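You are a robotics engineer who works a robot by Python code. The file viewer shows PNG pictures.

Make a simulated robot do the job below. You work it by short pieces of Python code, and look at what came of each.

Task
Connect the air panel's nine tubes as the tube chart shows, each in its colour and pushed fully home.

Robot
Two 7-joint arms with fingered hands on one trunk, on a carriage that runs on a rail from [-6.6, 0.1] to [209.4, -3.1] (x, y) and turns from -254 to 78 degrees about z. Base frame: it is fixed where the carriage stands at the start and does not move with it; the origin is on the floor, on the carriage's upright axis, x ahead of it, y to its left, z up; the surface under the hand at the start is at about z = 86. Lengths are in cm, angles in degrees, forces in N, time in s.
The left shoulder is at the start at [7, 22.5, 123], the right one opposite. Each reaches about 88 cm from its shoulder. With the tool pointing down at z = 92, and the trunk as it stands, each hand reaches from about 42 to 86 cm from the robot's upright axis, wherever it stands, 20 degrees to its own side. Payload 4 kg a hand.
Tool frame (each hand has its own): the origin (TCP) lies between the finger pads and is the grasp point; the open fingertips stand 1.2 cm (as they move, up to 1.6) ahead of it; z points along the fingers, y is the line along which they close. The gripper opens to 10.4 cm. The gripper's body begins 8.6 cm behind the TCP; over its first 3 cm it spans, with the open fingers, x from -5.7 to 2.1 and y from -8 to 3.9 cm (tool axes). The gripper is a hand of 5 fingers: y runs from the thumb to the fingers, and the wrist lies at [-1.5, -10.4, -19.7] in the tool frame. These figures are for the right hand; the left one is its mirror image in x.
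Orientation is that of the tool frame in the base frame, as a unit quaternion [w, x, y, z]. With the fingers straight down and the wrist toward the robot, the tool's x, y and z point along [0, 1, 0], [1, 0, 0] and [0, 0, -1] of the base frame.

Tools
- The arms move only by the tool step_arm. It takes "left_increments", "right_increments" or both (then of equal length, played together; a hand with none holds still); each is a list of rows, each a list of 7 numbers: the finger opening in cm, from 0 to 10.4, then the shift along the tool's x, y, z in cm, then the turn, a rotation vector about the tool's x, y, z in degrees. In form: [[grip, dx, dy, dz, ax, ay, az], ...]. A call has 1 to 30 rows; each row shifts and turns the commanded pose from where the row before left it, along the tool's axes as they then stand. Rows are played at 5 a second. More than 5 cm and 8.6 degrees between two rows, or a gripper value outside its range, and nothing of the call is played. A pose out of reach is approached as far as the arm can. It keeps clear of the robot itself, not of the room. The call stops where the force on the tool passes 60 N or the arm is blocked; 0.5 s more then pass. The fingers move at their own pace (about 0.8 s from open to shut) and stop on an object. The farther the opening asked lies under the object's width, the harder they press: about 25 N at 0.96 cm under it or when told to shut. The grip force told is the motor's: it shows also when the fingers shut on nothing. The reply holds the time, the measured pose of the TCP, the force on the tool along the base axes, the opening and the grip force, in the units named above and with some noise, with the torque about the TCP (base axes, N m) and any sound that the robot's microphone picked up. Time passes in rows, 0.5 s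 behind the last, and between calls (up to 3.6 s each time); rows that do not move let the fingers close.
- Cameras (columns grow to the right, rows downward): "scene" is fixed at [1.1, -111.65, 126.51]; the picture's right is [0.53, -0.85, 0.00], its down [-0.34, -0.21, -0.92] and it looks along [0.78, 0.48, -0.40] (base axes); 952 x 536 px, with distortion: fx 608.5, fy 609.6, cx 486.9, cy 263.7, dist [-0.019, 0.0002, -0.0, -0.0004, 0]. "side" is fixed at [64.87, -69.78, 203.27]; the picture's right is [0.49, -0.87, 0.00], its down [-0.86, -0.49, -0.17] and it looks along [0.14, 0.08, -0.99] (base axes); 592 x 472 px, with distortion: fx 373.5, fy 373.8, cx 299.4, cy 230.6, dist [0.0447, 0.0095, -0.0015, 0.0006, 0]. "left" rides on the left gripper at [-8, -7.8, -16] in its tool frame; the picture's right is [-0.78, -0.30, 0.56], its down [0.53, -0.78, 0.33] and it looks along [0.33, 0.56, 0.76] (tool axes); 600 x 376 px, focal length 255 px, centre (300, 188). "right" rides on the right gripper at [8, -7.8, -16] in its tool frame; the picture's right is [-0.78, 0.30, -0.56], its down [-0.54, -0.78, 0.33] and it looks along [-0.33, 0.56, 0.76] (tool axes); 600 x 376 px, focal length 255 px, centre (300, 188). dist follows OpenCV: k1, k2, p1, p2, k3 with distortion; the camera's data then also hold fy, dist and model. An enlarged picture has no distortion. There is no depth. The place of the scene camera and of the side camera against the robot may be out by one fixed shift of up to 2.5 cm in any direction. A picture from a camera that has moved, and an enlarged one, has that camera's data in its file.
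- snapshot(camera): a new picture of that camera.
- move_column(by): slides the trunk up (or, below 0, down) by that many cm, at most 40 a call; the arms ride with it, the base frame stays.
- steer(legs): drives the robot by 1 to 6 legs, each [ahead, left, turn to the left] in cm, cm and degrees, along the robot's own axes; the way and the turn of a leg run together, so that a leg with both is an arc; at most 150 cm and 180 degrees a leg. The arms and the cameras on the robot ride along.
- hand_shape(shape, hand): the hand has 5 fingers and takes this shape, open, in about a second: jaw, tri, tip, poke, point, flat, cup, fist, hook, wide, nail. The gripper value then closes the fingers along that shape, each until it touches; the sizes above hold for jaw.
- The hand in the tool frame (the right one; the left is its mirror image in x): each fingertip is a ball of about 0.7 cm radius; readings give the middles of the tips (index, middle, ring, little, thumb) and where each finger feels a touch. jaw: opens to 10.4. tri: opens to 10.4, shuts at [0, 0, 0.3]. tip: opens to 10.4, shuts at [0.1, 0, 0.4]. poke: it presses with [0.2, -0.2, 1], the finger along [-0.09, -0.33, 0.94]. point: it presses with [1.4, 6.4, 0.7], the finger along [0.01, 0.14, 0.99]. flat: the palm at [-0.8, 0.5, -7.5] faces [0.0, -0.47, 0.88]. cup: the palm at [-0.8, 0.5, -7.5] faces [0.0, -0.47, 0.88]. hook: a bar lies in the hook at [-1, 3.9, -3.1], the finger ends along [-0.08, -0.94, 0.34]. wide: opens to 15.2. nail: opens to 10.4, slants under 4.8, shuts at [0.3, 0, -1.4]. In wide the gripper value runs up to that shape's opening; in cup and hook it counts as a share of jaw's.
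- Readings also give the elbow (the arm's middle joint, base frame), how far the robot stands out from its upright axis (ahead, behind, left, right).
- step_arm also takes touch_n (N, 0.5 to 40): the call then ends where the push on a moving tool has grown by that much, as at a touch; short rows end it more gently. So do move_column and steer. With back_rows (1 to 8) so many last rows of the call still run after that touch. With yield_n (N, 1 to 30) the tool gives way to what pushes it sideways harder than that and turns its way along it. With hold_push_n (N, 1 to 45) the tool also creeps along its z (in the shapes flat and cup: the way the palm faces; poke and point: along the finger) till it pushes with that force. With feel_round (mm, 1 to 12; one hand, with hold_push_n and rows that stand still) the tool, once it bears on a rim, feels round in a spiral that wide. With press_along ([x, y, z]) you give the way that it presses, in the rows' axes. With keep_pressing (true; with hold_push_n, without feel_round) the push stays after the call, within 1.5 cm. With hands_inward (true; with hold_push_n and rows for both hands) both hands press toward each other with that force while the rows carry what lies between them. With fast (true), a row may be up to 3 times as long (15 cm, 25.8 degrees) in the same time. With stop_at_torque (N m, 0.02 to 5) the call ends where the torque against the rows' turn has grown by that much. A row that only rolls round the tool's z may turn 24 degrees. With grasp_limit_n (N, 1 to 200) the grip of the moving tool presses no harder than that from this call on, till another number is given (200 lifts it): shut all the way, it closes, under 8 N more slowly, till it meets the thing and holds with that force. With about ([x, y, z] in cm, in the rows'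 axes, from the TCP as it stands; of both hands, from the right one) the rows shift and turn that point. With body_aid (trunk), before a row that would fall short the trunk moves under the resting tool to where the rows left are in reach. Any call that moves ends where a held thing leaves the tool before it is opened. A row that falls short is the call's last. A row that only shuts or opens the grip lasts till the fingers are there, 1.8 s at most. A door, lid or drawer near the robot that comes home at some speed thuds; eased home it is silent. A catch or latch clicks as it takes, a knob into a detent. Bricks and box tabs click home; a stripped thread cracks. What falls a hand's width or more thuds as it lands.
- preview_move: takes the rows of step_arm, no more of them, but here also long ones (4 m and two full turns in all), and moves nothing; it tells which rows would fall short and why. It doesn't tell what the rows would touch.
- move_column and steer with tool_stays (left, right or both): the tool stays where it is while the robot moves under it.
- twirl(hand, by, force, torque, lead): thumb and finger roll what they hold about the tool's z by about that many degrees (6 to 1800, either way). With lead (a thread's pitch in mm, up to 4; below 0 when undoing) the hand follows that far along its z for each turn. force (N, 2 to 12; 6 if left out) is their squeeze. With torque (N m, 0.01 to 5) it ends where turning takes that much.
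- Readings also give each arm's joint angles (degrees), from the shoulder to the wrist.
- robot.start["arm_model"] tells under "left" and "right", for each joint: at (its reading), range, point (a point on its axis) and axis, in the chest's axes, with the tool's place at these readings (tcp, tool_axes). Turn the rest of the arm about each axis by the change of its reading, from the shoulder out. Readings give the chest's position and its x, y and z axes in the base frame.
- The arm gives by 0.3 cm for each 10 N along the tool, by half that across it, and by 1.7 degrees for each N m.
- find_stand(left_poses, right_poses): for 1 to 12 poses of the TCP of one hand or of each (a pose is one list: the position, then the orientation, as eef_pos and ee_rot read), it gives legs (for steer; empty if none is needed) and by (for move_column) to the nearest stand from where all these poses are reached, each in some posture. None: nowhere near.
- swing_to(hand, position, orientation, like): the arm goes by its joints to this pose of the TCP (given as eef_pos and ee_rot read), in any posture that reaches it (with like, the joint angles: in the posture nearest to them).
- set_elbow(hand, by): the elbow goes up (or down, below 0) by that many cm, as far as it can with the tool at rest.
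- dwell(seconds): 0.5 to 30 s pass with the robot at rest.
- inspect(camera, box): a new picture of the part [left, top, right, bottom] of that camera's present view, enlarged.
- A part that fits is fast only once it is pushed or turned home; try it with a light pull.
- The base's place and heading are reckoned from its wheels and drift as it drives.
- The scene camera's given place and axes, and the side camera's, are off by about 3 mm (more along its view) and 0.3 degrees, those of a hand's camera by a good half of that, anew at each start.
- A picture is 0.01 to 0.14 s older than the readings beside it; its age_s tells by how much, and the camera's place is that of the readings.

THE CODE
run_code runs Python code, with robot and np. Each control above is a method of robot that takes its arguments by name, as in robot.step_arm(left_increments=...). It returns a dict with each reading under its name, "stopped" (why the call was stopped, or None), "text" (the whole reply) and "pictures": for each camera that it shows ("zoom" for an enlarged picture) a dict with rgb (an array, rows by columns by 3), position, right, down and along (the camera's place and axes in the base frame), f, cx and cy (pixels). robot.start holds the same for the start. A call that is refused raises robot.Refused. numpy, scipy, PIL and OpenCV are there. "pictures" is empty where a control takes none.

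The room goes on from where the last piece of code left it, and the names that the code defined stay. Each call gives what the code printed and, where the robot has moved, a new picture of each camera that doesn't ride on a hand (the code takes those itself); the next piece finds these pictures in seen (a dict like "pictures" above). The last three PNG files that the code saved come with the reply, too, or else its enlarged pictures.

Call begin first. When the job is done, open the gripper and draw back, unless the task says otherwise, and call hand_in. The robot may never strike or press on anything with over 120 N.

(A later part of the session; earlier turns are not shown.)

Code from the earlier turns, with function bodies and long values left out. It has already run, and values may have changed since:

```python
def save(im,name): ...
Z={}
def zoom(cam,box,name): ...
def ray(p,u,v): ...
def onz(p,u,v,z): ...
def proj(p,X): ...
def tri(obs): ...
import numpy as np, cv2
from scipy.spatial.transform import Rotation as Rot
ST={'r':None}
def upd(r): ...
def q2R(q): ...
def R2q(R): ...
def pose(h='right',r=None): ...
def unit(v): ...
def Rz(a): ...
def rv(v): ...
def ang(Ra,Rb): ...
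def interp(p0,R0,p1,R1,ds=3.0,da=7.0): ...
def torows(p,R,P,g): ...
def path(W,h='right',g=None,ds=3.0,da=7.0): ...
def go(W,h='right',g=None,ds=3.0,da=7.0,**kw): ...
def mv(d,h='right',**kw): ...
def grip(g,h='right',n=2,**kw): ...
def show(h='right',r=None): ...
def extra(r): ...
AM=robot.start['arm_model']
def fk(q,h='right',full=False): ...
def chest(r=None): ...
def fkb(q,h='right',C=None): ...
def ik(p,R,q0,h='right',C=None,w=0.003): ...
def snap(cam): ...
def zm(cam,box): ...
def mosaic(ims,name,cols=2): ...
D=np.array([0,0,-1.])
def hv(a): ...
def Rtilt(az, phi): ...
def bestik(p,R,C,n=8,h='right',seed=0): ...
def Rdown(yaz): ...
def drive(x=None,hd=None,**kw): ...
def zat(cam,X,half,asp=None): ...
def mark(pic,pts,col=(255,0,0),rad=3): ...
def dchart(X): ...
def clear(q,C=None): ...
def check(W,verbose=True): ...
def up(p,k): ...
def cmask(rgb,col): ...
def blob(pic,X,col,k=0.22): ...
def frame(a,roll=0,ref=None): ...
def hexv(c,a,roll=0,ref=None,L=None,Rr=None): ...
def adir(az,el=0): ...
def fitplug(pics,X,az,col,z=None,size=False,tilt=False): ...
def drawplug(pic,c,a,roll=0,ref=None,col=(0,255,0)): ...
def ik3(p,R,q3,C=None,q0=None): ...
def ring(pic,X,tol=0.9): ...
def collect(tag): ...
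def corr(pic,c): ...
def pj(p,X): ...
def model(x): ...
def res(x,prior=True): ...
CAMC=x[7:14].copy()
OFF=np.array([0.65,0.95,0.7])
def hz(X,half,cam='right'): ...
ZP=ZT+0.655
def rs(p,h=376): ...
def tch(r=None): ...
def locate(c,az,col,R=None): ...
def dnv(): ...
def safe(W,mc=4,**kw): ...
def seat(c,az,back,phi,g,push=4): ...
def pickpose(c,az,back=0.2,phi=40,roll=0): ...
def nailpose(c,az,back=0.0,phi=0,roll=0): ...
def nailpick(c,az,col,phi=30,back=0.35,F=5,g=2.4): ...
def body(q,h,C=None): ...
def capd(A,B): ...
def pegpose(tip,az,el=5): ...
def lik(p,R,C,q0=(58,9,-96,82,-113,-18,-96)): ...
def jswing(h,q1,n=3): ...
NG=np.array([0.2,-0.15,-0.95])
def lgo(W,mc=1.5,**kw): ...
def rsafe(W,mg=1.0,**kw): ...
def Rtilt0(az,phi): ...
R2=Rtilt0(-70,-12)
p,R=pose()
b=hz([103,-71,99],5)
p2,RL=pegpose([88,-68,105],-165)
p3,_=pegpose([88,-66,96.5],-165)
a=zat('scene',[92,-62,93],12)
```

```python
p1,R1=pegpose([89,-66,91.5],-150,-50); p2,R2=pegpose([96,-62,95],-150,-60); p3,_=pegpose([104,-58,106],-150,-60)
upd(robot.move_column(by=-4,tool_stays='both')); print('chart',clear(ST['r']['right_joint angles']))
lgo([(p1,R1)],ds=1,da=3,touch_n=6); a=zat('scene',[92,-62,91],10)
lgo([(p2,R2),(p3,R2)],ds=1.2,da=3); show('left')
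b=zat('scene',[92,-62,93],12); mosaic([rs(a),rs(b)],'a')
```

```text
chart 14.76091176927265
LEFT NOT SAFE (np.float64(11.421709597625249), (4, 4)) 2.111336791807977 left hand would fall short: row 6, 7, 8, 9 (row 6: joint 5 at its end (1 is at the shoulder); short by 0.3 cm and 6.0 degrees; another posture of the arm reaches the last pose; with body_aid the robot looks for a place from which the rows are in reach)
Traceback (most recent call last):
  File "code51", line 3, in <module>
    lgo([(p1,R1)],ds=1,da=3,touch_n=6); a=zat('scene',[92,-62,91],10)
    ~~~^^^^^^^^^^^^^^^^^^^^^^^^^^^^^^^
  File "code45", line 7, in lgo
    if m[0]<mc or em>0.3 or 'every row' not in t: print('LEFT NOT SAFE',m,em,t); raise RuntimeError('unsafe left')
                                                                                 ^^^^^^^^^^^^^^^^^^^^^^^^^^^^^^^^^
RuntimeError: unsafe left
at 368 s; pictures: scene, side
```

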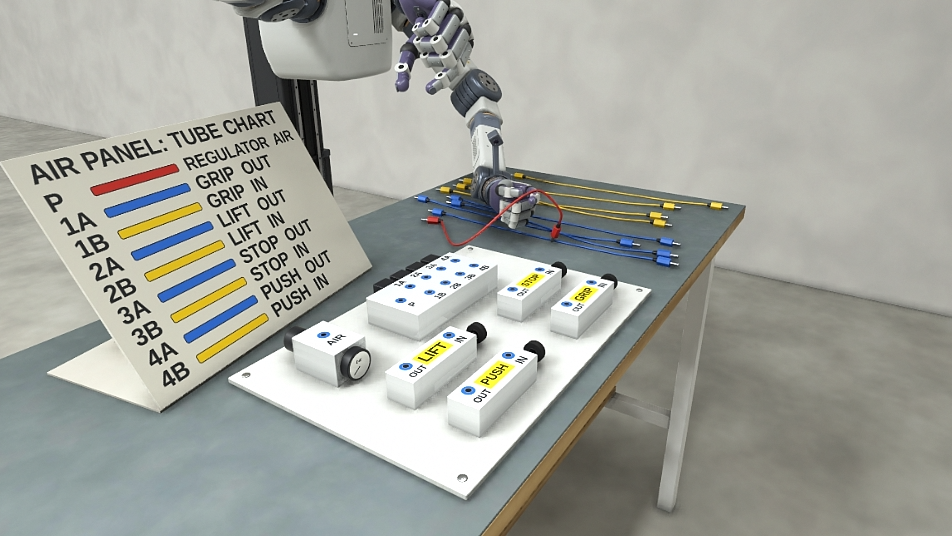

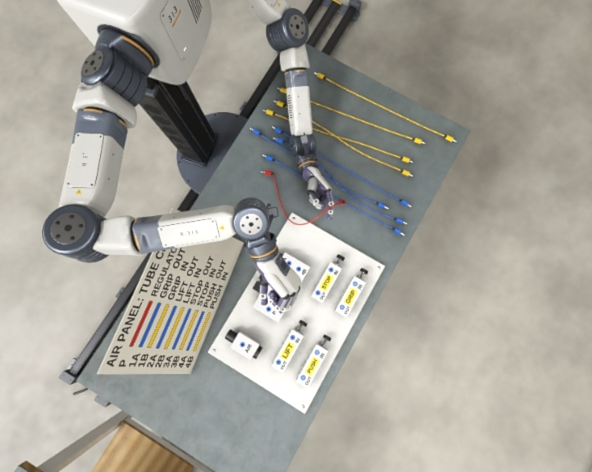

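```python
p1,R1=pegpose([88.5,-66,93.5],-165,-22); p2,R2=pegpose([96,-64,96.5],-165,-22); p3,_=pegpose([108,-58,106],-165,-10)
lgo([(p1,R1)],ds=1,da=3,touch_n=6); a=zat('scene',[92,-62,91],10)
lgo([(p2,R2)],ds=1,da=3); b=zat('scene',[92,-62,91],10); show('left')
mosaic([rs(a),rs(b)],'a')
```

```text
left gap 21.5 (4, 4)
left gap 23.1 (4, 4)
left p [ 96.4  -57.37  95.91] z [-0.92 -0.1  -0.38] y [ 0.13 -0.99 -0.05] F [-1.1, -0.2, -0.1] w 9.62 0.1 q [68.6, 12.6, -109.8, 85.8, 153.3, 25.3, 4.5] el [140.34, -33.99, 116.3] base [105.81, -1.52, -79.5] 129.28
at 373 s; pictures: scene, side, a.png
```

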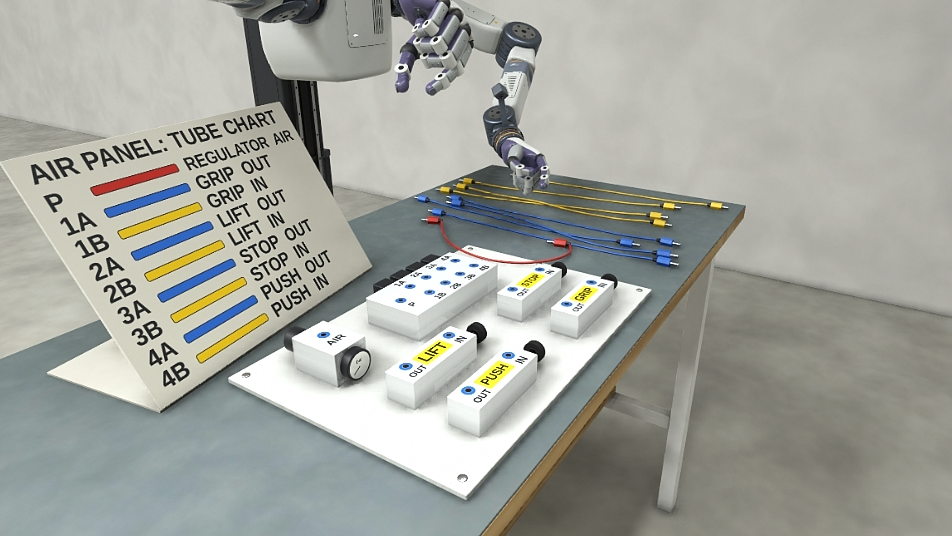

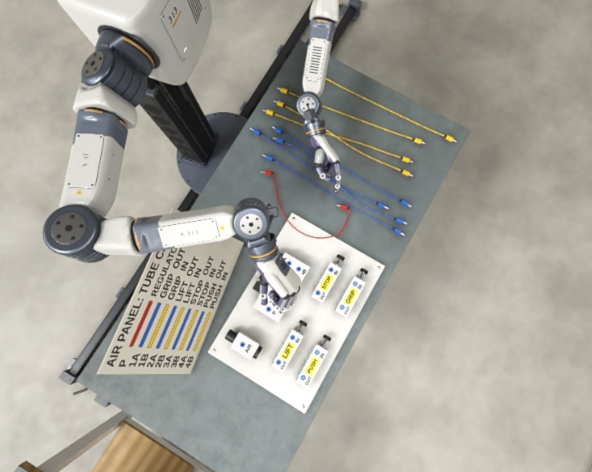

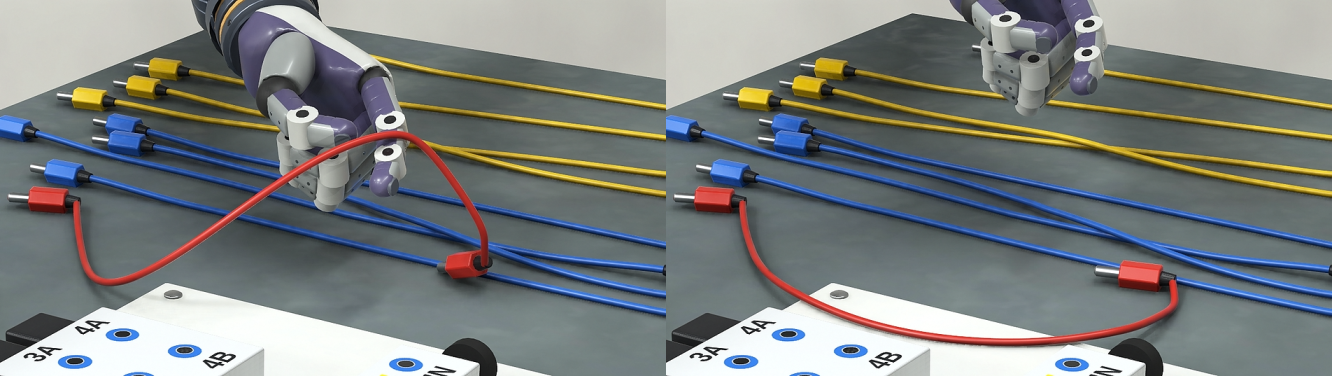

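```python
p3,R2=pegpose([108,-58,108],-165,-10); lgo([(p3,R2)],ds=2)
def RLpick(az,psi=0,el=0):
    a=adir(az,el); z=unit(D-(D@a)*a); R=np.stack([a,np.cross(z,a),z],1)
    return Rot.from_rotvec(-a*psi,degrees=True).as_matrix()@R
print('psi check',-RLpick(0,45)[:,2])
LN=np.array([-0.28,-0.03,-1.42])
def scanL(p,R,C,n=6):
    o=bestik(p,R,C,n,'left'); o=[t for t in o if t[1][5]<0] or o
    return (round(o[0][0]),np.round(o[0][1]).astype(int).tolist(),np.round(o[0][2]).astype(int).tolist()) if o else None
for x,hd,z in [(106,-80,133),(90,-70,138),(80,-80,138),(90,-100,138),(100,-120,138)]:
    C=(np.array([x,-1.7,z]),Rz(hd)); print(x,hd,z)
    for nm,X,az in [('red',[93,-40,85.4],95),('b',[105,-37,85.4],90),('y',[121,-30,85.4],90)]:
        print('   ',nm,scanL(X,RLpick(az),C))
C=(np.array([104,-1.7,136]),Rz(-75))
for X,az,psi in [([92,-62,108],-10,45),([92,-62,108],-20,45),([98,-68,100],-10,0),([100,-55,142],-20,45),([100,-55,142],0,90)]: print(X,az,psi,scanL(X,RLpick(az,psi),C))
```

```text
left gap 27.7 (6, 4)
psi check [-0.    0.71  0.71]
106 -80 133
    red None
    b None
    y (3, [-22, -20, -27, 110, -64, -100, 91], [115, 3, 103])
90 -70 138
    red None
    b (3, [-4, -20, -31, 84, -56, -98, 98], [101, -4, 106])
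    y (4, [-16, -19, -7, 105, -55, -79, 74], [101, 2, 107])
80 -80 138
    red (3, [0, -20, -24, 83, -54, -103, 106], [91, -9, 106])
    b (3, [-9, -20, -6, 99, -57, -87, 83], [91, -4, 106])
    y (23, [-16, 14, -6, 110, -25, -92, 89], [110, 4, 106])
90 -100 138
    red (3, [-1, -20, -19, 86, -51, -111, 118], [99, -12, 106])
    b (3, [-15, -20, -5, 105, -57, -96, 97], [100, -4, 107])
    y (23, [-31, 0, 5, 120, -35, -92, 95], [114, 3, 108])
100 -120 138
    red (5, [45, 20, -88, 86, -122, 110, 16], [113, -44, 115])
    b (3, [33, 37, -85, 107, -133, 112, 15], [125, -42, 114])
    y (10, [2, 58, -71, 124, -153, 105, 12], [139, -34, 118])
[92, -62, 108] -10 45 (11, [37, -12, -71, 79, -39, -53, 70], [124, -25, 110])
[92, -62, 108] -20 45 (8, [24, -15, -53, 82, -31, -34, 41], [121, -19, 107])
[98, -68, 100] -10 0 (3, [77, -20, -104, 40, 59, -47, 52], [122, -35, 128])
[100, -55, 142] -20 45 (31, [101, 10, -77, 113, 28, -72, 77], [140, -33, 143])
[100, -55, 142] 0 90 (3, [27, -20, -53, 108, -76, -39, 55], [119, -21, 109])
at 375 s; pictures: scene, side
```

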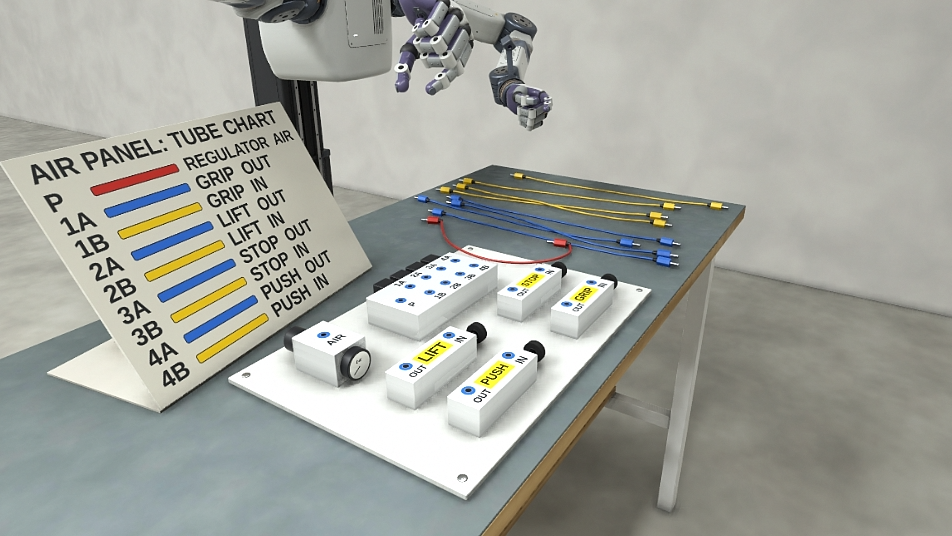

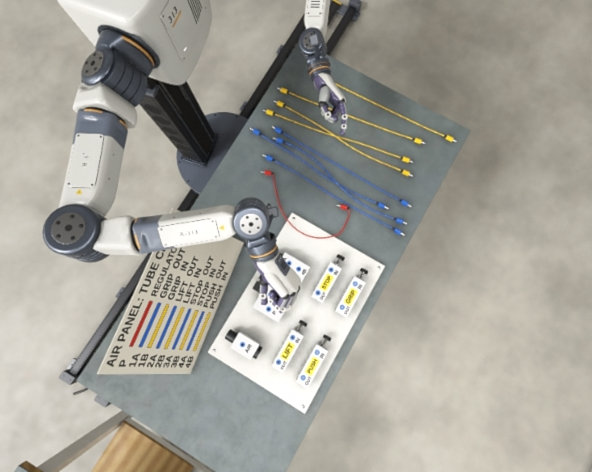

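```python
lib3=r'''
CAMR={'right':np.array([[-0.7756,0.2961,-0.5574],[-0.5359,-0.7755,0.3336],[-0.3335,0.5575,0.7603]]).T,
      'left':np.array([[-0.7756,-0.2961,0.5574],[0.5359,-0.7755,0.3336],[0.3335,0.5575,0.7603]]).T}
CAMP={'right':np.array([8,-7.8,-16.]),'left':np.array([-8,-7.8,-16.])}
def hz(X,half,cam='right'):
    p,R=pose(cam); A=R@CAMR[cam]
    c=A.T@(np.array(X)-p-R@CAMP[cam]); u,v=300+254.7*c[0]/c[2],188+254.7*c[1]/c[2]; s=half*254.7/c[2]
    if c[2]<1 or not(0<u<600 and 0<v<376): raise RuntimeError('not in view of '+cam)
    return corr(zm(cam,[max(0,u-s*600/376),max(0,v-s),min(600,u+s*600/376),min(376,v+s)]),CC[cam])
OTHER={'left':'right','right':'left'}
def body(q,h,C=None):
    P,T,pts=fkb(q,h,C); s=1 if h=='right' else -1
    sh,el,wr=pts[1],pts[3],pts[5]; t=lambda v:P+T@(np.array(v)*[s,1,1])
    return [(sh,el,6),(el,wr,5.5),(wr,t([-1.5,-3.5,-10.5]),4.5),(t([-1.5,-3.5,-10.5]),t([-1.6,1.5,-6.5]),3.6),(t([9,-8.3,-17]),t([9,-8.3,-17]),2.5),(t([0,-7,-15]),t([9,-8.3,-17]),1)]
def clearh(q,h,C=None):
    return min(dchart(a+(b-a)*t)-r for a,b,r in body(q,h,C) for t in np.linspace(0,1,7))
def lowest(q,h,C=None): return min(min(a[2],b[2])-r for a,b,r in body(q,h,C)[:3])
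def J(h): return np.array(ST['r'][h+'_joint angles'],float)
def chk(W,h='right',g=None):
    rows,P=path(W,h,g); q=J(h); BO=body(J(OTHER[h]),OTHER[h]); o=dict(chart=99,err=0,gap=99,low=999,jm=999); rg=np.array(AM[h]['range'])
    for p,R in P:
        q,e=ik(p,R,q,h); o['chart']=min(o['chart'],clearh(q,h)); o['err']=max(o['err'],e); o['gap']=min(o['gap'],capd(body(q,h),BO)[0]); o['low']=min(o['low'],lowest(q,h)); o['jm']=min(o['jm'],np.min(np.minimum(q-rg[:,0],rg[:,1]-q)))
    o={k:round(float(v),1) for k,v in o.items()}; o['q']=np.round(q).astype(int).tolist()
    if len(rows)>30: rows,_=path(W,h,g,ds=1e3,da=1e3)
    o['pv']=robot.preview_move(**{h+'_increments':rows})['text'].split('\n'+h+' fingertips')[0]
    return o
def sgo(W,h='right',mc=3.5,mg=1.0,me=0.3,**kw):
    o=chk(W,h,kw.get('g'))
    if o['chart']<mc or o['err']>me or o['gap']<mg or o['low']<88 or 'every row' not in o['pv']:
        print('NOT SAFE',h,o); raise RuntimeError('unsafe path')
    return go(W,h,**kw)
def standcheck(x,hd,z,stays=()):
    bx,by,bh=ST['r']['robot x, y, heading']; bz=ST['r']['chest position'][2]; m=99; em=0; g=99; Q={h:J(h) for h in OTHER}; lo=999
    seq=[(bx,bh,v) for v in np.linspace(bz,max(z,bz),3)]+[(v,bh,max(z,bz)) for v in np.linspace(bx,x,2+int(abs(x-bx)/4))]+[(x,v,max(z,bz)) for v in np.linspace(bh,hd,2+int(abs(hd-bh)/4))]+[(x,hd,v) for v in np.linspace(max(z,bz),z,3)]
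    for a,b,c in seq:
        C=(np.array([a,by,c]),Rz(b))
        for h in OTHER:
            if h in stays: Q[h],e=ik(*pose(h),Q[h],h,C); em=max(em,e)
            m=min(m,clearh(Q[h],h,C)); lo=min(lo,lowest(Q[h],h,C),fkb(Q[h],h,C)[0][2] if h not in stays else 999)
        g=min(g,capd(body(Q['left'],'left',C),body(Q['right'],'right',C))[0])
    return dict(chart=round(m,1),err=round(em,1),gap=round(g,1),low=round(lo,1))
def stand(x=None,hd=None,z=None,stays=(),mc=4):
    bx,by,bh=ST['r']['robot x, y, heading']; bz=ST['r']['chest position'][2]
    x=bx if x is None else x; hd=bh if hd is None else hd; z=bz if z is None else z
    o=standcheck(x,hd,z,stays)
    if o['chart']<mc or o['err']>0.3 or o['gap']<1 or o['low']<90: print('STAND NOT SAFE',o); raise RuntimeError('unsafe stand')
    kw={} if not stays else {'tool_stays':'both' if len(stays)==2 else stays[0]}
    if z>bz+0.5: upd(robot.move_column(by=float(z-bz),**kw))
    drive(x,hd,**kw)
    if z<bz-0.5: upd(robot.move_column(by=float(z-bz),**kw))
    return o
def tch(h='right'):
    r=ST['r']; t=r.get(h+'_touch'); f=r[h+'_fingertips']
    print('  ',h[0],'touch',t and [t[0],t[4]],('OTHERS',t[1:4]) if t and any(t[1:4]) else '','tips',f[0],f[4],'w',r[h+'_grip_width'],r[h+'_gripper_force'],'F',r.get(h+'_mean force',r[h+'_ft_force']))
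def dnv(h='right'): return [float(v) for v in pose(h)[1].T@D]
'''
open('lib3.py','w').write(lib3); exec(lib3); CC={'right':CAMC,'left':np.zeros(7)}
print(stand(z=140))
upd(robot.hand_shape(shape='nail',hand='left')); grip(2.0,'left')
for x,hd in [(55,-85),(62,-85),(62,-100),(70,-110)]:
    C=(np.array([x,-0.8,140]),Rz(hd)); print(x,hd,scanL([93,-40,85.4],RLpick(95),C,8),scanL([100,-50,110],RLpick(60),C,8))
```

```text
{'chart': np.float64(14.5), 'err': 0, 'gap': np.float64(33.0), 'low': np.float64(102.9)}
55 -85 (22, [0, 5, -3, 92, -32, -93, 91], [81, -7, 106]) (29, [78, 67, -93, 110, 44, -86, 104], [110, -18, 137])
62 -85 (3, [0, -20, 11, 93, -56, -82, 82], [74, -9, 108]) (3, [26, -20, 22, 113, -46, -92, 16], [76, -22, 112])
62 -100 (18, [-11, 1, 6, 102, -34, -97, 96], [85, -7, 106]) (15, [-39, 132, -3, 124, 57, -58, 144], [105, -32, 156])
70 -110 (6, [-12, -17, 19, 106, -49, -91, 93], [82, -7, 108]) (12, [-36, 133, -7, 132, 58, -62, 157], [107, -38, 157])
at 380 s; pictures: scene, side
```

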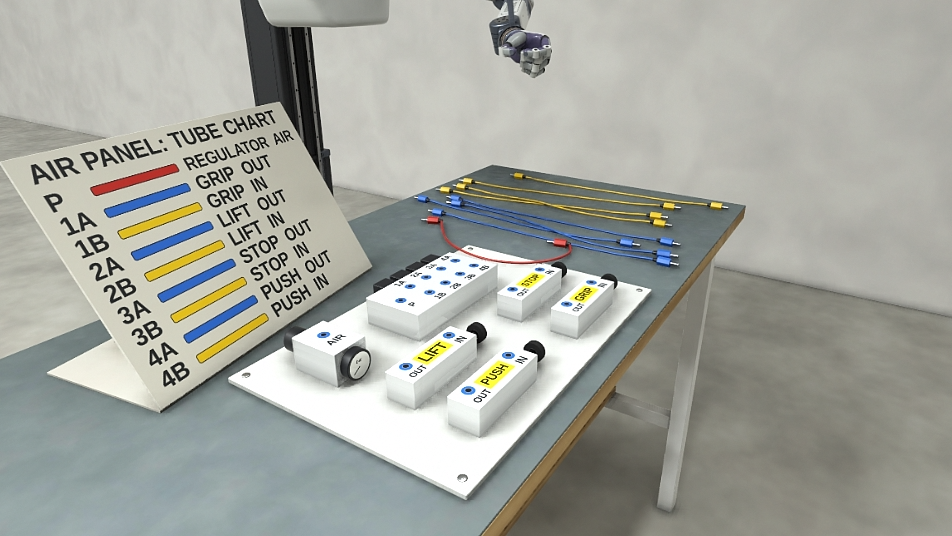

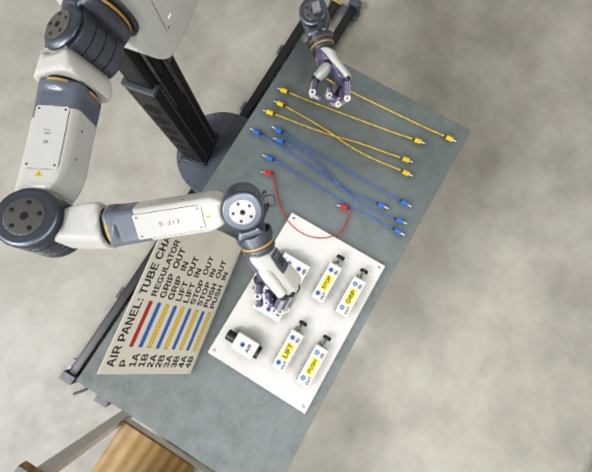

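```python
Cp=(np.array([55,-0.8,140]),Rz(-85))
qP,e=ik(np.array([96,-44,104.]),RLpick(80),[10,15,-25,100,-20,-100,85],'left',Cp); print(qP,e,clearh(qP,'left',Cp))
def jprev(h,q1,n=6):
    q0=J(h)
    for t in np.linspace(0,1,n+1):
        q=q0+(np.array(q1)-q0)*t; P_,T_,pts=fkb(q,h); print(round(t,2),P_,'el',pts[3],'wr',pts[5],'gap',round(capd(body(q,h),body(J(OTHER[h]),OTHER[h]))[0],1),'chart',round(clearh(q,h),1))
jprev('left',qP); print(J('left'))
```

```text
[  10.16   14.13   -1.24  114.02  -23.2  -112.     63.9 ] 0.003413438075761787 13.373968064869015
0.0 [108.11 -51.69 117.53] el [153.87 -25.18 128.89] wr [126.29 -38.91 120.02] gap 33.0 chart 46.7
0.17 [101.76 -45.58 122.8 ] el [151.68 -24.94 124.67] wr [123.42 -39.98 123.01] gap 25.8 chart 40.8
0.33 [101.02 -44.23 122.14] el [149.34 -23.77 120.52] wr [122.83 -40.99 125.87] gap 24.4 chart 39.6
0.5 [105.78 -49.31 118.46] el [146.89 -21.68 116.62] wr [124.65 -41.84 127.87] gap 28.4 chart 44.5
0.67 [117.96 -55.51 113.93] el [144.33 -18.72 113.12] wr [128.63 -42.15 128.35] gap 33.0 chart 52.5
0.83 [135.71 -54.11 108.74] el [141.67 -14.97 110.21] wr [134.21 -41.25 126.98] gap 33.0 chart 60.9
1.0 [150.88 -40.7  104.15] el [138.89 -10.55 108.04] wr [140.59 -38.37 123.87] gap 33.0 chart 64.8
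[ 66.3  40.  -98.9 112.4 142.5  21.5  10.4]
at 380 s; pictures: none, as the robot has not moved
```

```python
qP,e=ik(np.array([96,-46,100.]),RLpick(75),[20,25,-35,100,-5,-100,85],'left',Cp); print(qP,e)
jswing('left',qP,4); show('left')
print(stand(55,-85,140)); show('left')
def fixedplug(X,az,col,cams=('side','scene'),half=3):
    pics=[zat(c_,X,half) for c_ in cams]; x,e=fitplug(pics,np.array(X,float),az,col,z=86.05+0.004*0); return x[:3],x[3],e,pics
Xr=onz(seen['side'],268,173,86.2); print(Xr)
c=Xr+OFF; c[2]=ZP; az=95
def Lpose(c,az,fwd):
    R=RLpick(az); return np.array(c)+hv(az)*fwd-R@LN+[0,0,0.15],R
p,R=Lpose(c,az,1.9); sgo([(p+[0,0,6]+hv(az)*3,R)],'left'); show('left')
v=hz(c,4,'left'); x,e=fitplug([v],c,az,'r',z=ZP); print(x,e); mosaic([snap('left'),drawplug(v,x[:3],adir(x[3]))],'a')
```

```text
[  13.6    34.9   -21.28  107.74    0.19 -106.92   87.33] 0.0007101697843814785
left p [150.95 -42.75  99.97] z [-0. -0. -1.] y [ 0.99 -0.17  0.  ] F [0.6, -1.0, 0.1] w 1.93 0.0 q [13.2, 34.0, -20.3, 107.7, -0.7, -106.8, 86.2] el [148.36, -9.19, 112.65] base [105.81, -1.52, -79.5] 140.04
{'chart': np.float64(16.2), 'err': 0, 'gap': np.float64(33.0), 'low': np.float64(100.0)}
left p [ 97.65 -46.17  99.87] z [-0.  0. -1.] y [ 0.97 -0.26 -0.  ] F [0.9, 0.8, 0.0] w 1.93 0.0 q [13.2, 34.0, -20.4, 107.7, -0.8, -106.8, 86.2] el [98.72, -12.43, 112.66] base [56.41, -0.99, -85.1] 140.05
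[ 93.55 -41.79  86.2 ]
left p [ 93.69 -35.7   91.37] z [ 0.   -0.01 -1.  ] y [ 1.    0.09 -0.  ] F [0.1, 0.1, 0.1] w 1.93 0.1 q [-3.0, 26.4, -19.9, 110.0, -11.7, -110.8, 107.6] el [94.22, -5.11, 109.28] base [56.39, -0.99, -85.1] 139.98
[ 94.23 -41.25  86.61 110.01   2.16   0.75  -0.    -0.  ] 0.0243262841599594
at 391 s; pictures: scene, side, a.png
```

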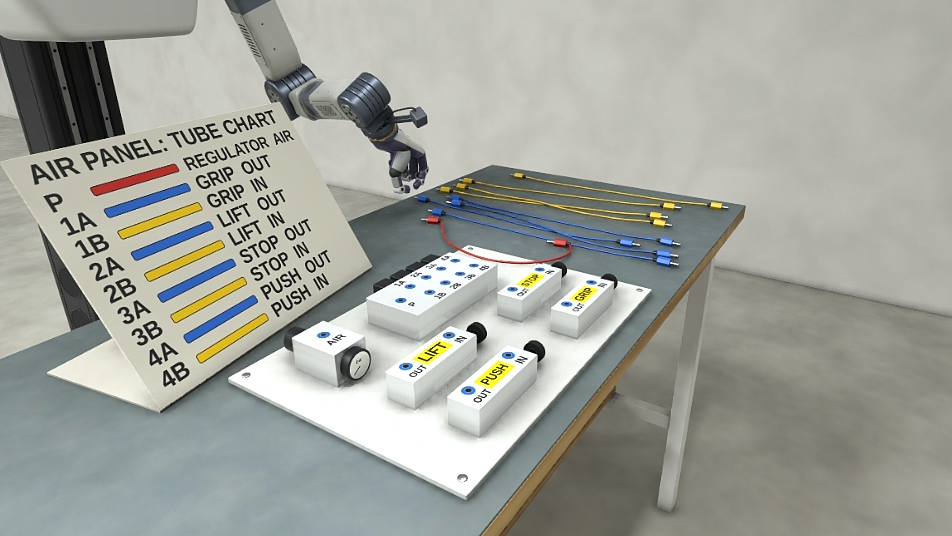

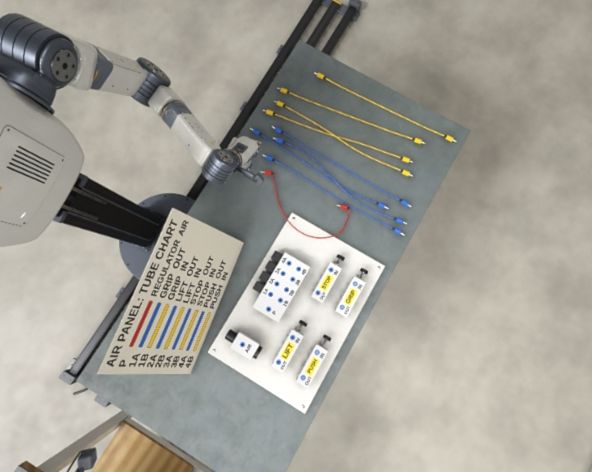

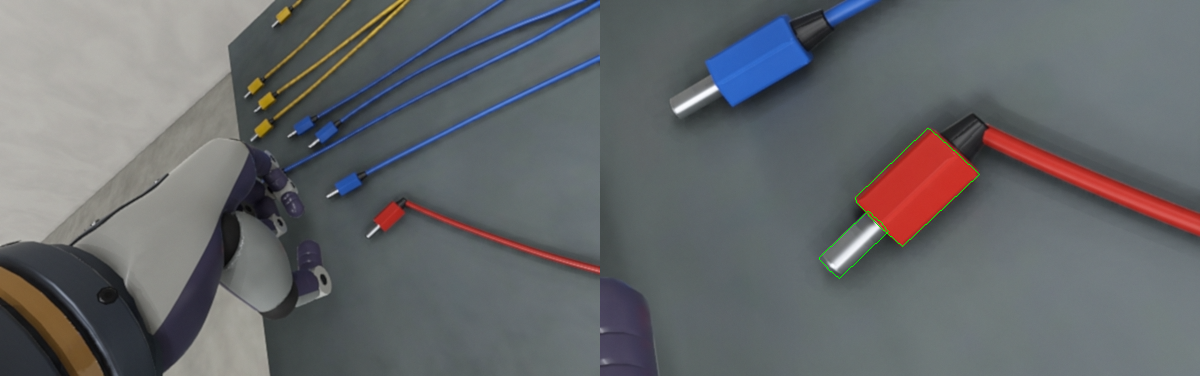

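```python
LT=np.array([-0.05,0,0.4])
def Lloc(c,az,col,half=3.5):
    v=hz(c,half,'left'); x,e=fitplug([v],np.array(c,float),az,col,z=ZP); v=drawplug(v,x[:3],adir(x[3])); print('located',x[:3],round(x[3],1),round(e,3))
    if e>0.06: mosaic([v],'a'); raise RuntimeError('poor fit')
    return x[:3],x[3],v
def Ldrag(c,az,col,c2,az2,via=()):
    if ST['r']['left_shape']!='tip':
        p,R=pose('left')
        if p[2]<93: mv([0,0,93-p[2]],'left')
        upd(robot.hand_shape(shape='tip',hand='left'))
    tp=lambda c,az:(np.array([c[0],c[1],ZP])-RLpick(az)@LT+[0,0,0.45],RLpick(az))
    p,R=tp(c,az); sgo([(p+[0,0,2.5]+hv(az)*2,R)],'left',g=2.1); c,az,v=Lloc(c,az,col)
    p,R=tp(c,az); sgo([(p+[0,0,1.5],R),(p,R)],'left',ds=0.8); grip(1.35,'left')
    sgo([tp(a,b) for a,b in list(via)+[(c2,az2)]],'left',ds=0.6,da=3); grip(2.1,'left')
    p,R=pose('left'); sgo([(p+[0,0,2],R),(p+[0,0,3]+hv(az2)*2,R)],'left',ds=1.2)
    return Lloc([c2[0],c2[1],ZP],az2,col)
c,az=x[:3],x[3]
print(stand(52,None,None))
c,az,v=Ldrag(c,az,'r',[91.5,-42,ZP],85); mosaic([v],'a'); show('left')
```

```text
{'chart': np.float64(4.9), 'err': 0, 'gap': np.float64(33.0), 'low': np.float64(91.4)}
miss 0.33 0.3
located [ 94.36 -41.09  86.61] 109.6 0.015
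located [ 91.38 -42.04  86.61] 96.3 0.015
left p [ 91.72 -40.02  90.44] z [-0. -0. -1.] y [ 1.   -0.09 -0.  ] F [-0.3, 0.3, 0.5] w 2.25 0.0 q [1.5, 29.3, -20.8, 103.6, -8.5, -101.4, 99.9] el [91.33, -6.92, 109.97] base [52.44, -0.76, -85.0] 140.15
at 405 s; pictures: scene, side, a.png
```

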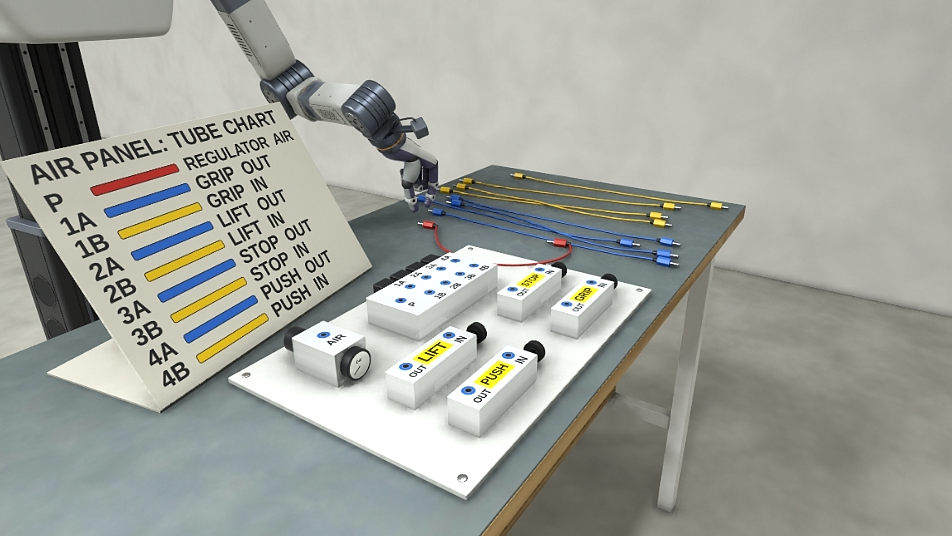

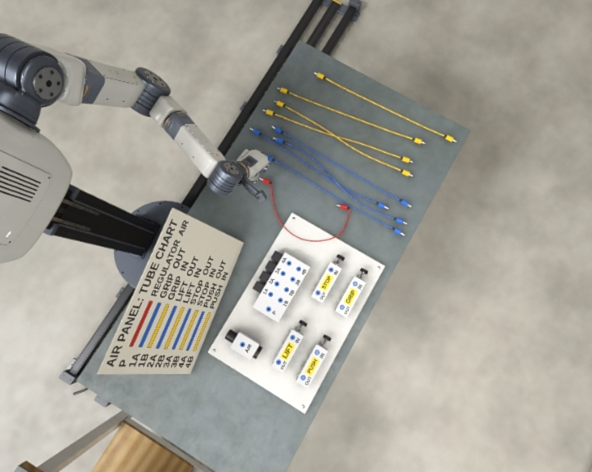

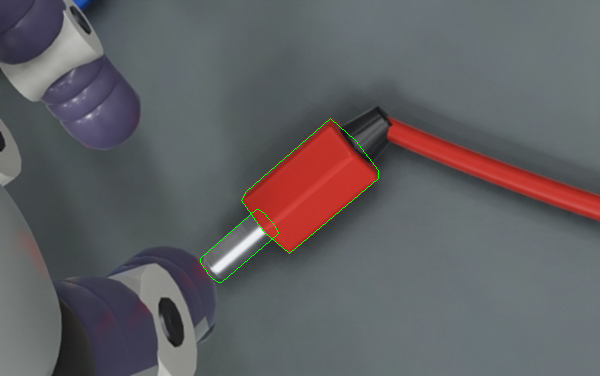

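```python
def Lpick(c,az,col,fwd=1.88,g=1.7,F=5,lift=True):
    if ST['r']['left_shape']!='nail':
        p,R=pose('left')
        if p[2]<93: mv([0,0,93-p[2]],'left')
        upd(robot.hand_shape(shape='nail',hand='left'))
    p,R=Lpose(c,az,fwd); sgo([(p+[0,0,2.5]+hv(az)*1.0,R)],'left',g=g); c,az,v=Lloc(c,az,col)
    p,R=Lpose(c,az,fwd); sgo([(p+[0,0,1.5],R),(p+[0,0,0.6],R)],'left',ds=0.8)
    r=mv([0,0,-1.3],'left',ds=0.15,touch_n=1.5)
    r=upd(robot.step_arm(left_increments=[[g,0,0,0,0,0,0]]*4,hold_push_n=3)); print('dz',round(pose('left')[0][2]-p[2],2)); tch('left')
    v1=hz(c,2.5,'left')
    r=grip(0,'left',n=6,grasp_limit_n=F,hold_push_n=3); tch('left')
    mv([0,0,1.6],'left',ds=0.8); tch('left')
    return v1
v1=Lpick(c,az,'r')
for i in range(2): upd(robot.dwell(seconds=3)); tch('left')
p,R=pose('left'); v2=hz(p+R@[-1.5,0,-1],2.5,'left'); v3=zat('scene',p+[0,-1,1]-OFF,3)
mosaic([v1,v2,rs(v3)],'a',3)
```

```text
located [ 91.46 -42.11  86.61] 96.7 0.01
STOPPED: stopped in row 7 (left hand): the force on the tool changed by as much as was asked; the commanded pose now lies on the row's line, as far along as the tool got
dz 0.1
   l touch [[-0.62, 1.22, -0.63], None]  tips [-0.3, 1.61, -1.35] [-0.17, -1.6, -1.52] w 1.69 0.0 F [-0.26, -0.88, 2.71]
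   l touch [[-0.49, 0.44, -1.08], [-0.26, -0.44, -1.47]]  tips [-0.44, 0.59, -1.39] [-0.32, -0.94, -1.59] w 0.27 5.0 F [0.73, 0.09, 2.91]
miss 0.48 0.1
   l touch [[-0.35, 0.09, -1.25], [-0.28, -0.47, -1.39]]  tips [-0.44, 0.59, -1.39] [-0.32, -0.94, -1.59] w 0.23 5.3 F [-0.1, -0.7, -0.3]
   l touch [[-0.41, 0.12, -1.25], [-0.32, -0.49, -1.41]]  tips [-0.44, 0.59, -1.39] [-0.24, -1.14, -1.5] w 0.19 5.5 F [-0.07, -0.15, -0.11]
   l touch [[-0.38, 0.1, -1.24], [-0.24, -0.5, -1.46]]  tips [-0.44, 0.59, -1.39] [-0.24, -1.14, -1.5] w 0.19 4.8 F [0.07, 0.13, -0.02]
at 420 s; pictures: scene, side, a.png
```

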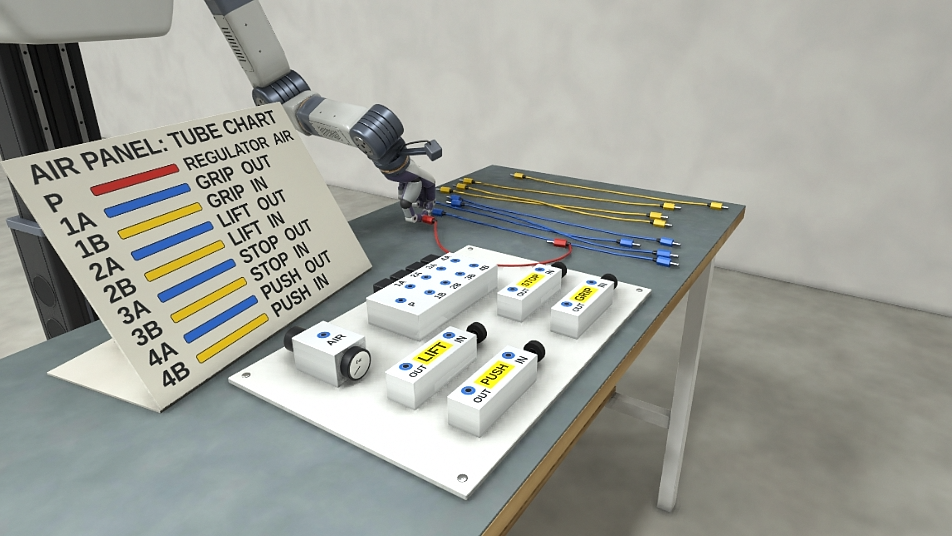

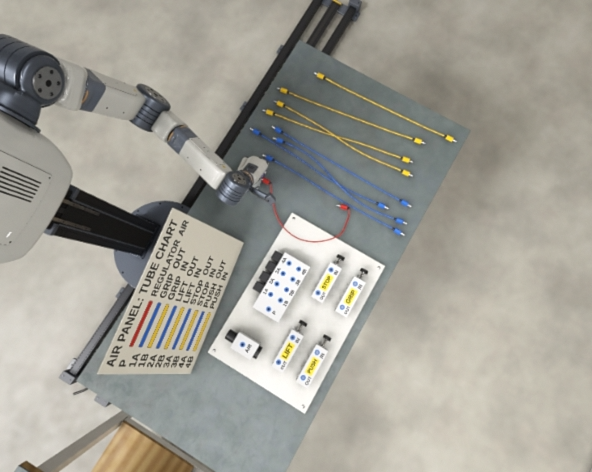

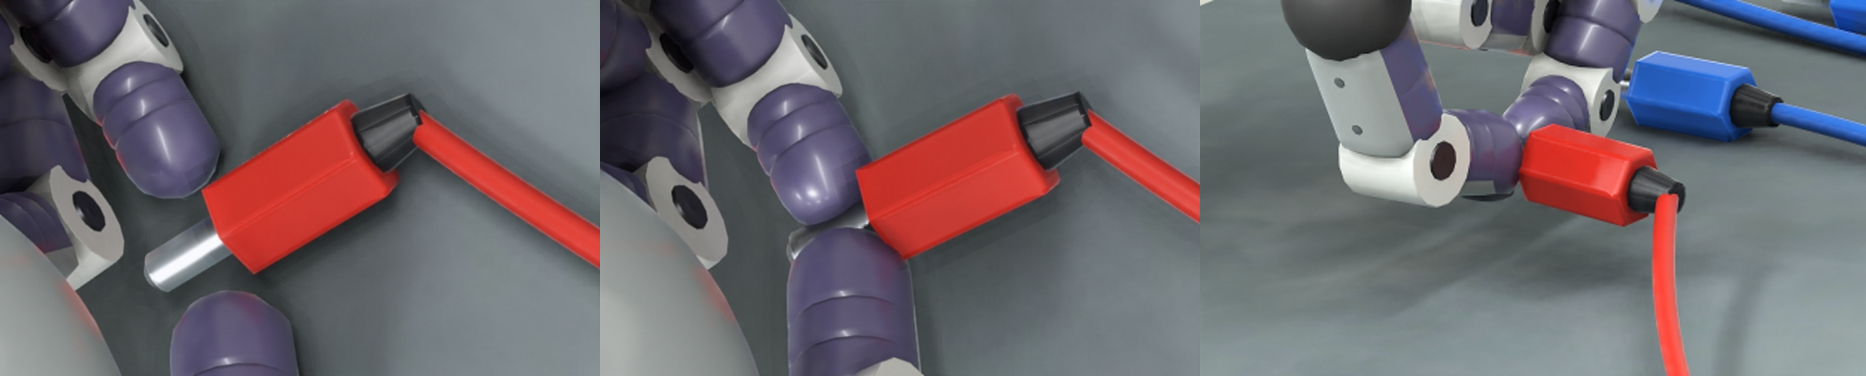

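```python
grip(0,'left',n=4,grasp_limit_n=10); tch('left')
grip(0,'left',n=4,grasp_limit_n=15); tch('left')
LP=np.array([-0.3,-0.2,-1.33])    # pinch point of the left nail grip
def LW(X,az,psi=0,el=0):
    R=RLpick(az,psi,el); return (np.array(X,float)-R@LP,R)
sgo([LW([92,-44,95],90),LW([94,-52,106],30,20)],'left',ds=1.5,da=4); tch('left'); show('left')
p,R=pose('left'); v2=hz(p+R@[-1.8,0,-1],2.5,'left'); v3=zat('scene',p+R@LP-OFF,4)
mosaic([v2,rs(v3)],'a',3)
```

```text
l touch [[-0.41, 0.11, -1.41], [-0.27, -0.54, -1.4]]  tips [-0.33, 0.54, -1.4] [-0.35, -0.98, -1.48] w 0.16 9.9 F [0.08, 0.0, -0.24]
   l touch [[-0.41, 0.02, -1.29], [-0.3, -0.33, -1.39]]  tips [-0.49, 0.46, -1.28] [-0.35, -0.87, -1.45] w 0.01 15.1 F [0.01, 0.07, 0.08]
miss 0.3 0.2
   l touch [[-0.29, 0.12, -1.1], [-0.31, -0.34, -1.22]]  tips [-0.39, 0.5, -1.43] [-0.35, -0.87, -1.45] w 0.0 14.8 F [-0.6, 0.6, -0.1]
left p [ 94.67 -52.47 105.1 ] z [ 0.17 -0.29 -0.94] y [ 0.47 -0.81  0.34] F [-0.6, 0.6, -0.1] w 0.0 14.8 q [9.4, 52.1, -25.7, 113.7, -0.9, -67.3, 68.6] el [102.09, -9.05, 119.34] base [52.44, -0.76, -85.0] 140.0
at 427 s; pictures: scene, side, a.png
```

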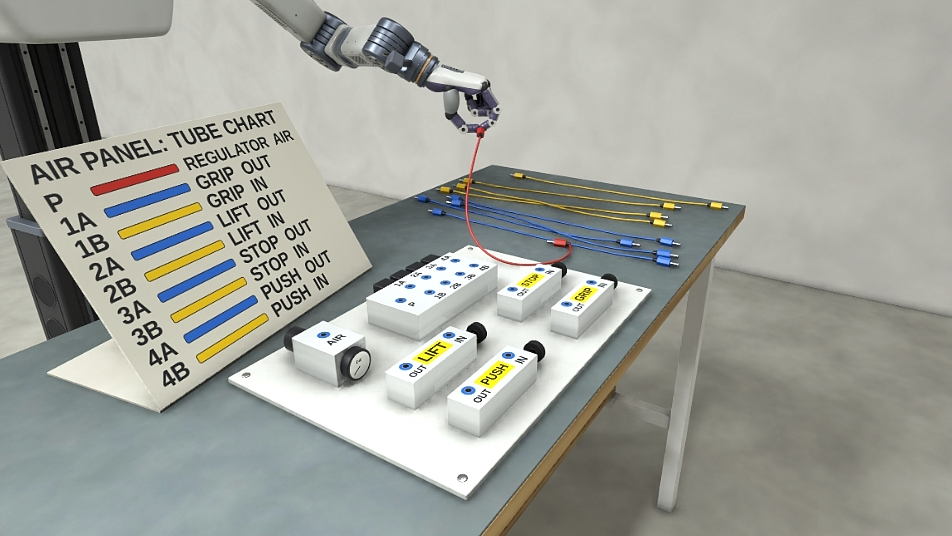

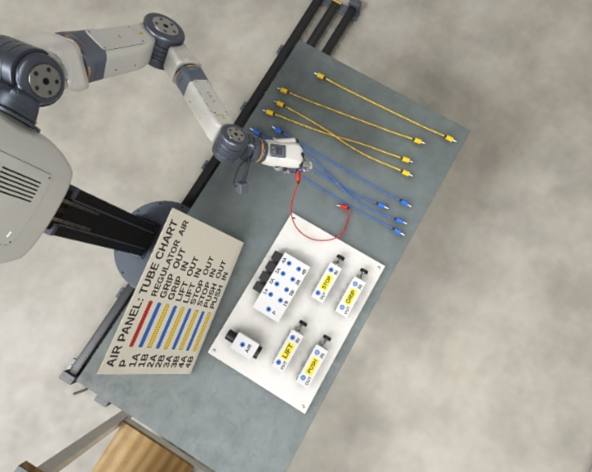

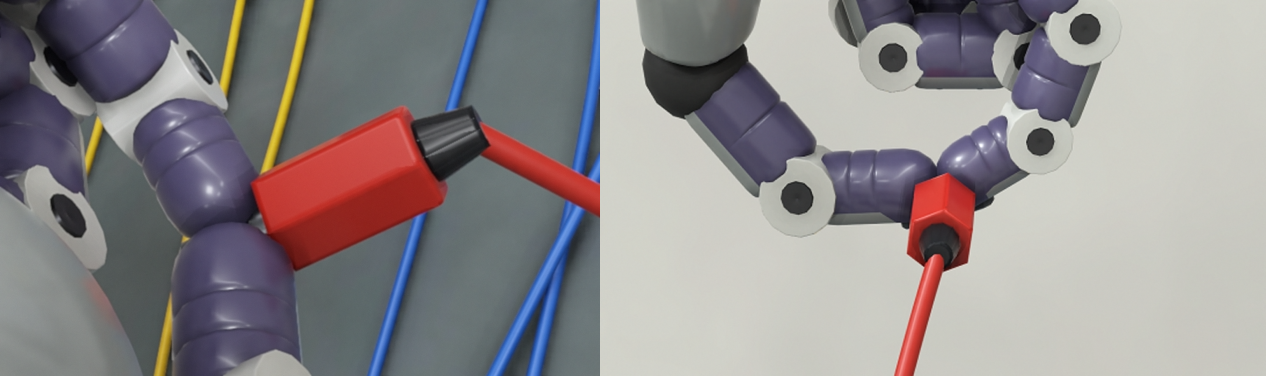

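```python
W=[LW([92,-60,125],0,40,15),LW([91,-64,148],-10,45,25)]
print(chk(W,'left')); sgo(W,'left',ds=1.5,da=4); tch('left'); show('left')
for s_ in [(100,-75,140),(104,-80,140),(100,-85,140)]: print(s_,standcheck(*s_,stays=('left',)))
```

```text
{'chart': 16.7, 'err': 0.0, 'gap': 33.0, 'low': 111.3, 'jm': 26.5, 'q': [69, 60, -37, 102, 53, -49, 1], 'pv': 'every row is in reach'}
miss 0.33 0.1
   l touch [[-0.3, 0.12, -1.0], [-0.39, -0.41, -1.0]]  tips [-0.37, 0.51, -1.28] [-0.35, -0.87, -1.45] w 0.0 15.4 F [0.3, 0.0, -0.8]
left p [ 91.28 -65.42 147.23] z [ 0.17 -0.75 -0.64] y [-0.42 -0.64  0.64] F [0.3, 0.0, -0.8] w 0.0 15.4 q [69.7, 59.9, -37.6, 102.2, 52.6, -49.0, 1.8] el [105.42, -20.6, 135.29] base [52.44, -0.76, -85.0] 139.98
(100, -75, 140) {'chart': np.float64(22.1), 'err': np.float64(0.0), 'gap': np.float64(8.5), 'low': np.float64(128.3)}
(104, -80, 140) {'chart': np.float64(22.1), 'err': np.float64(0.0), 'gap': np.float64(7.7), 'low': np.float64(128.3)}
(100, -85, 140) {'chart': np.float64(22.1), 'err': np.float64(0.0), 'gap': np.float64(14.3), 'low': np.float64(128.3)}
at 434 s; pictures: scene, side
```

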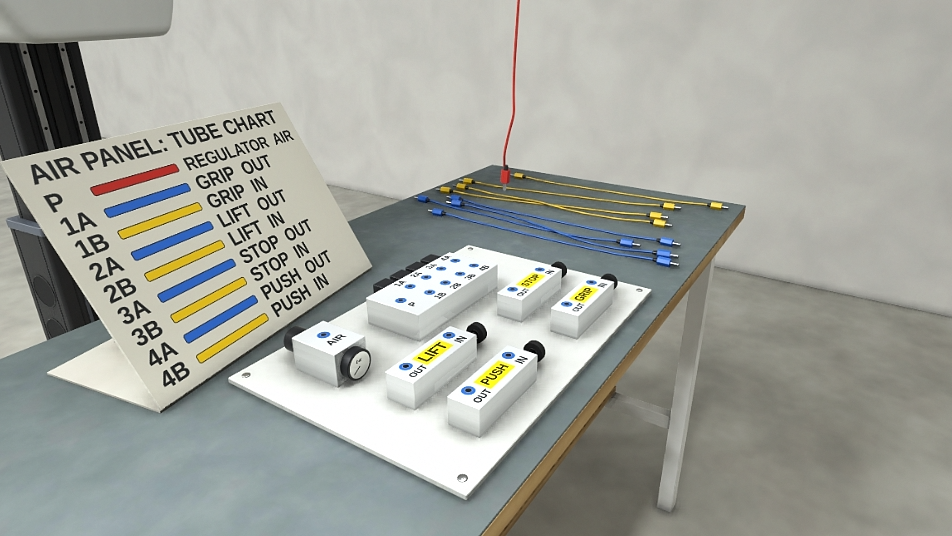

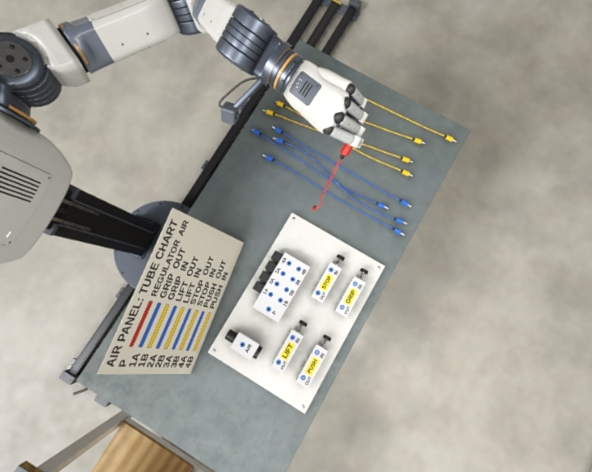

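```python
print(stand(103,-80,140,stays=('left',))); tch('left'); show('left'); show()
X=np.array([88.5,-63,103]); R=Rtilt(-100,50)
W=[(X-R[:,2]*9+[0,0,1]-R@[0,0,0.6],R)]; print(chk(W))
```

```text
{'chart': np.float64(22.0), 'err': np.float64(0.0), 'gap': np.float64(8.5), 'low': np.float64(128.3)}
   l touch [[-0.21, 0.12, -1.0], [-0.3, -0.42, -1.15]]  tips [-0.37, 0.51, -1.28] [-0.18, -0.96, -1.46] w 0.0 15.0 F [-0.7, 1.0, 0.5]
left p [ 91.28 -65.29 147.26] z [ 0.17 -0.75 -0.64] y [-0.42 -0.64  0.64] F [-0.7, 1.0, 0.5] w 0.0 15.0 q [87.9, -13.4, -63.3, 81.1, 6.0, -81.0, 36.3] el [121.86, -38.26, 139.75] base [102.63, -1.41, -80.2] 140.0
right p [ 55.92 -64.62 128.71] z [-0.76 -0.06 -0.64] y [ 0.08 -1.   -0.  ] F [0.8, -0.1, -0.2] w 2.62 0.0 q [114.5, 76.4, -114.2, 106.6, 36.4, -80.1, 22.7] el [50.93, -26.6, 143.26] base [102.63, -1.41, -80.2] 140.0
{'chart': 12.6, 'err': 0.0, 'gap': 7.3, 'low': 113.6, 'jm': 12.4, 'q': [89, 65, -124, 129, -6, -39, 31], 'pv': 'every row is in reach'}
at 450 s; pictures: scene, side
```

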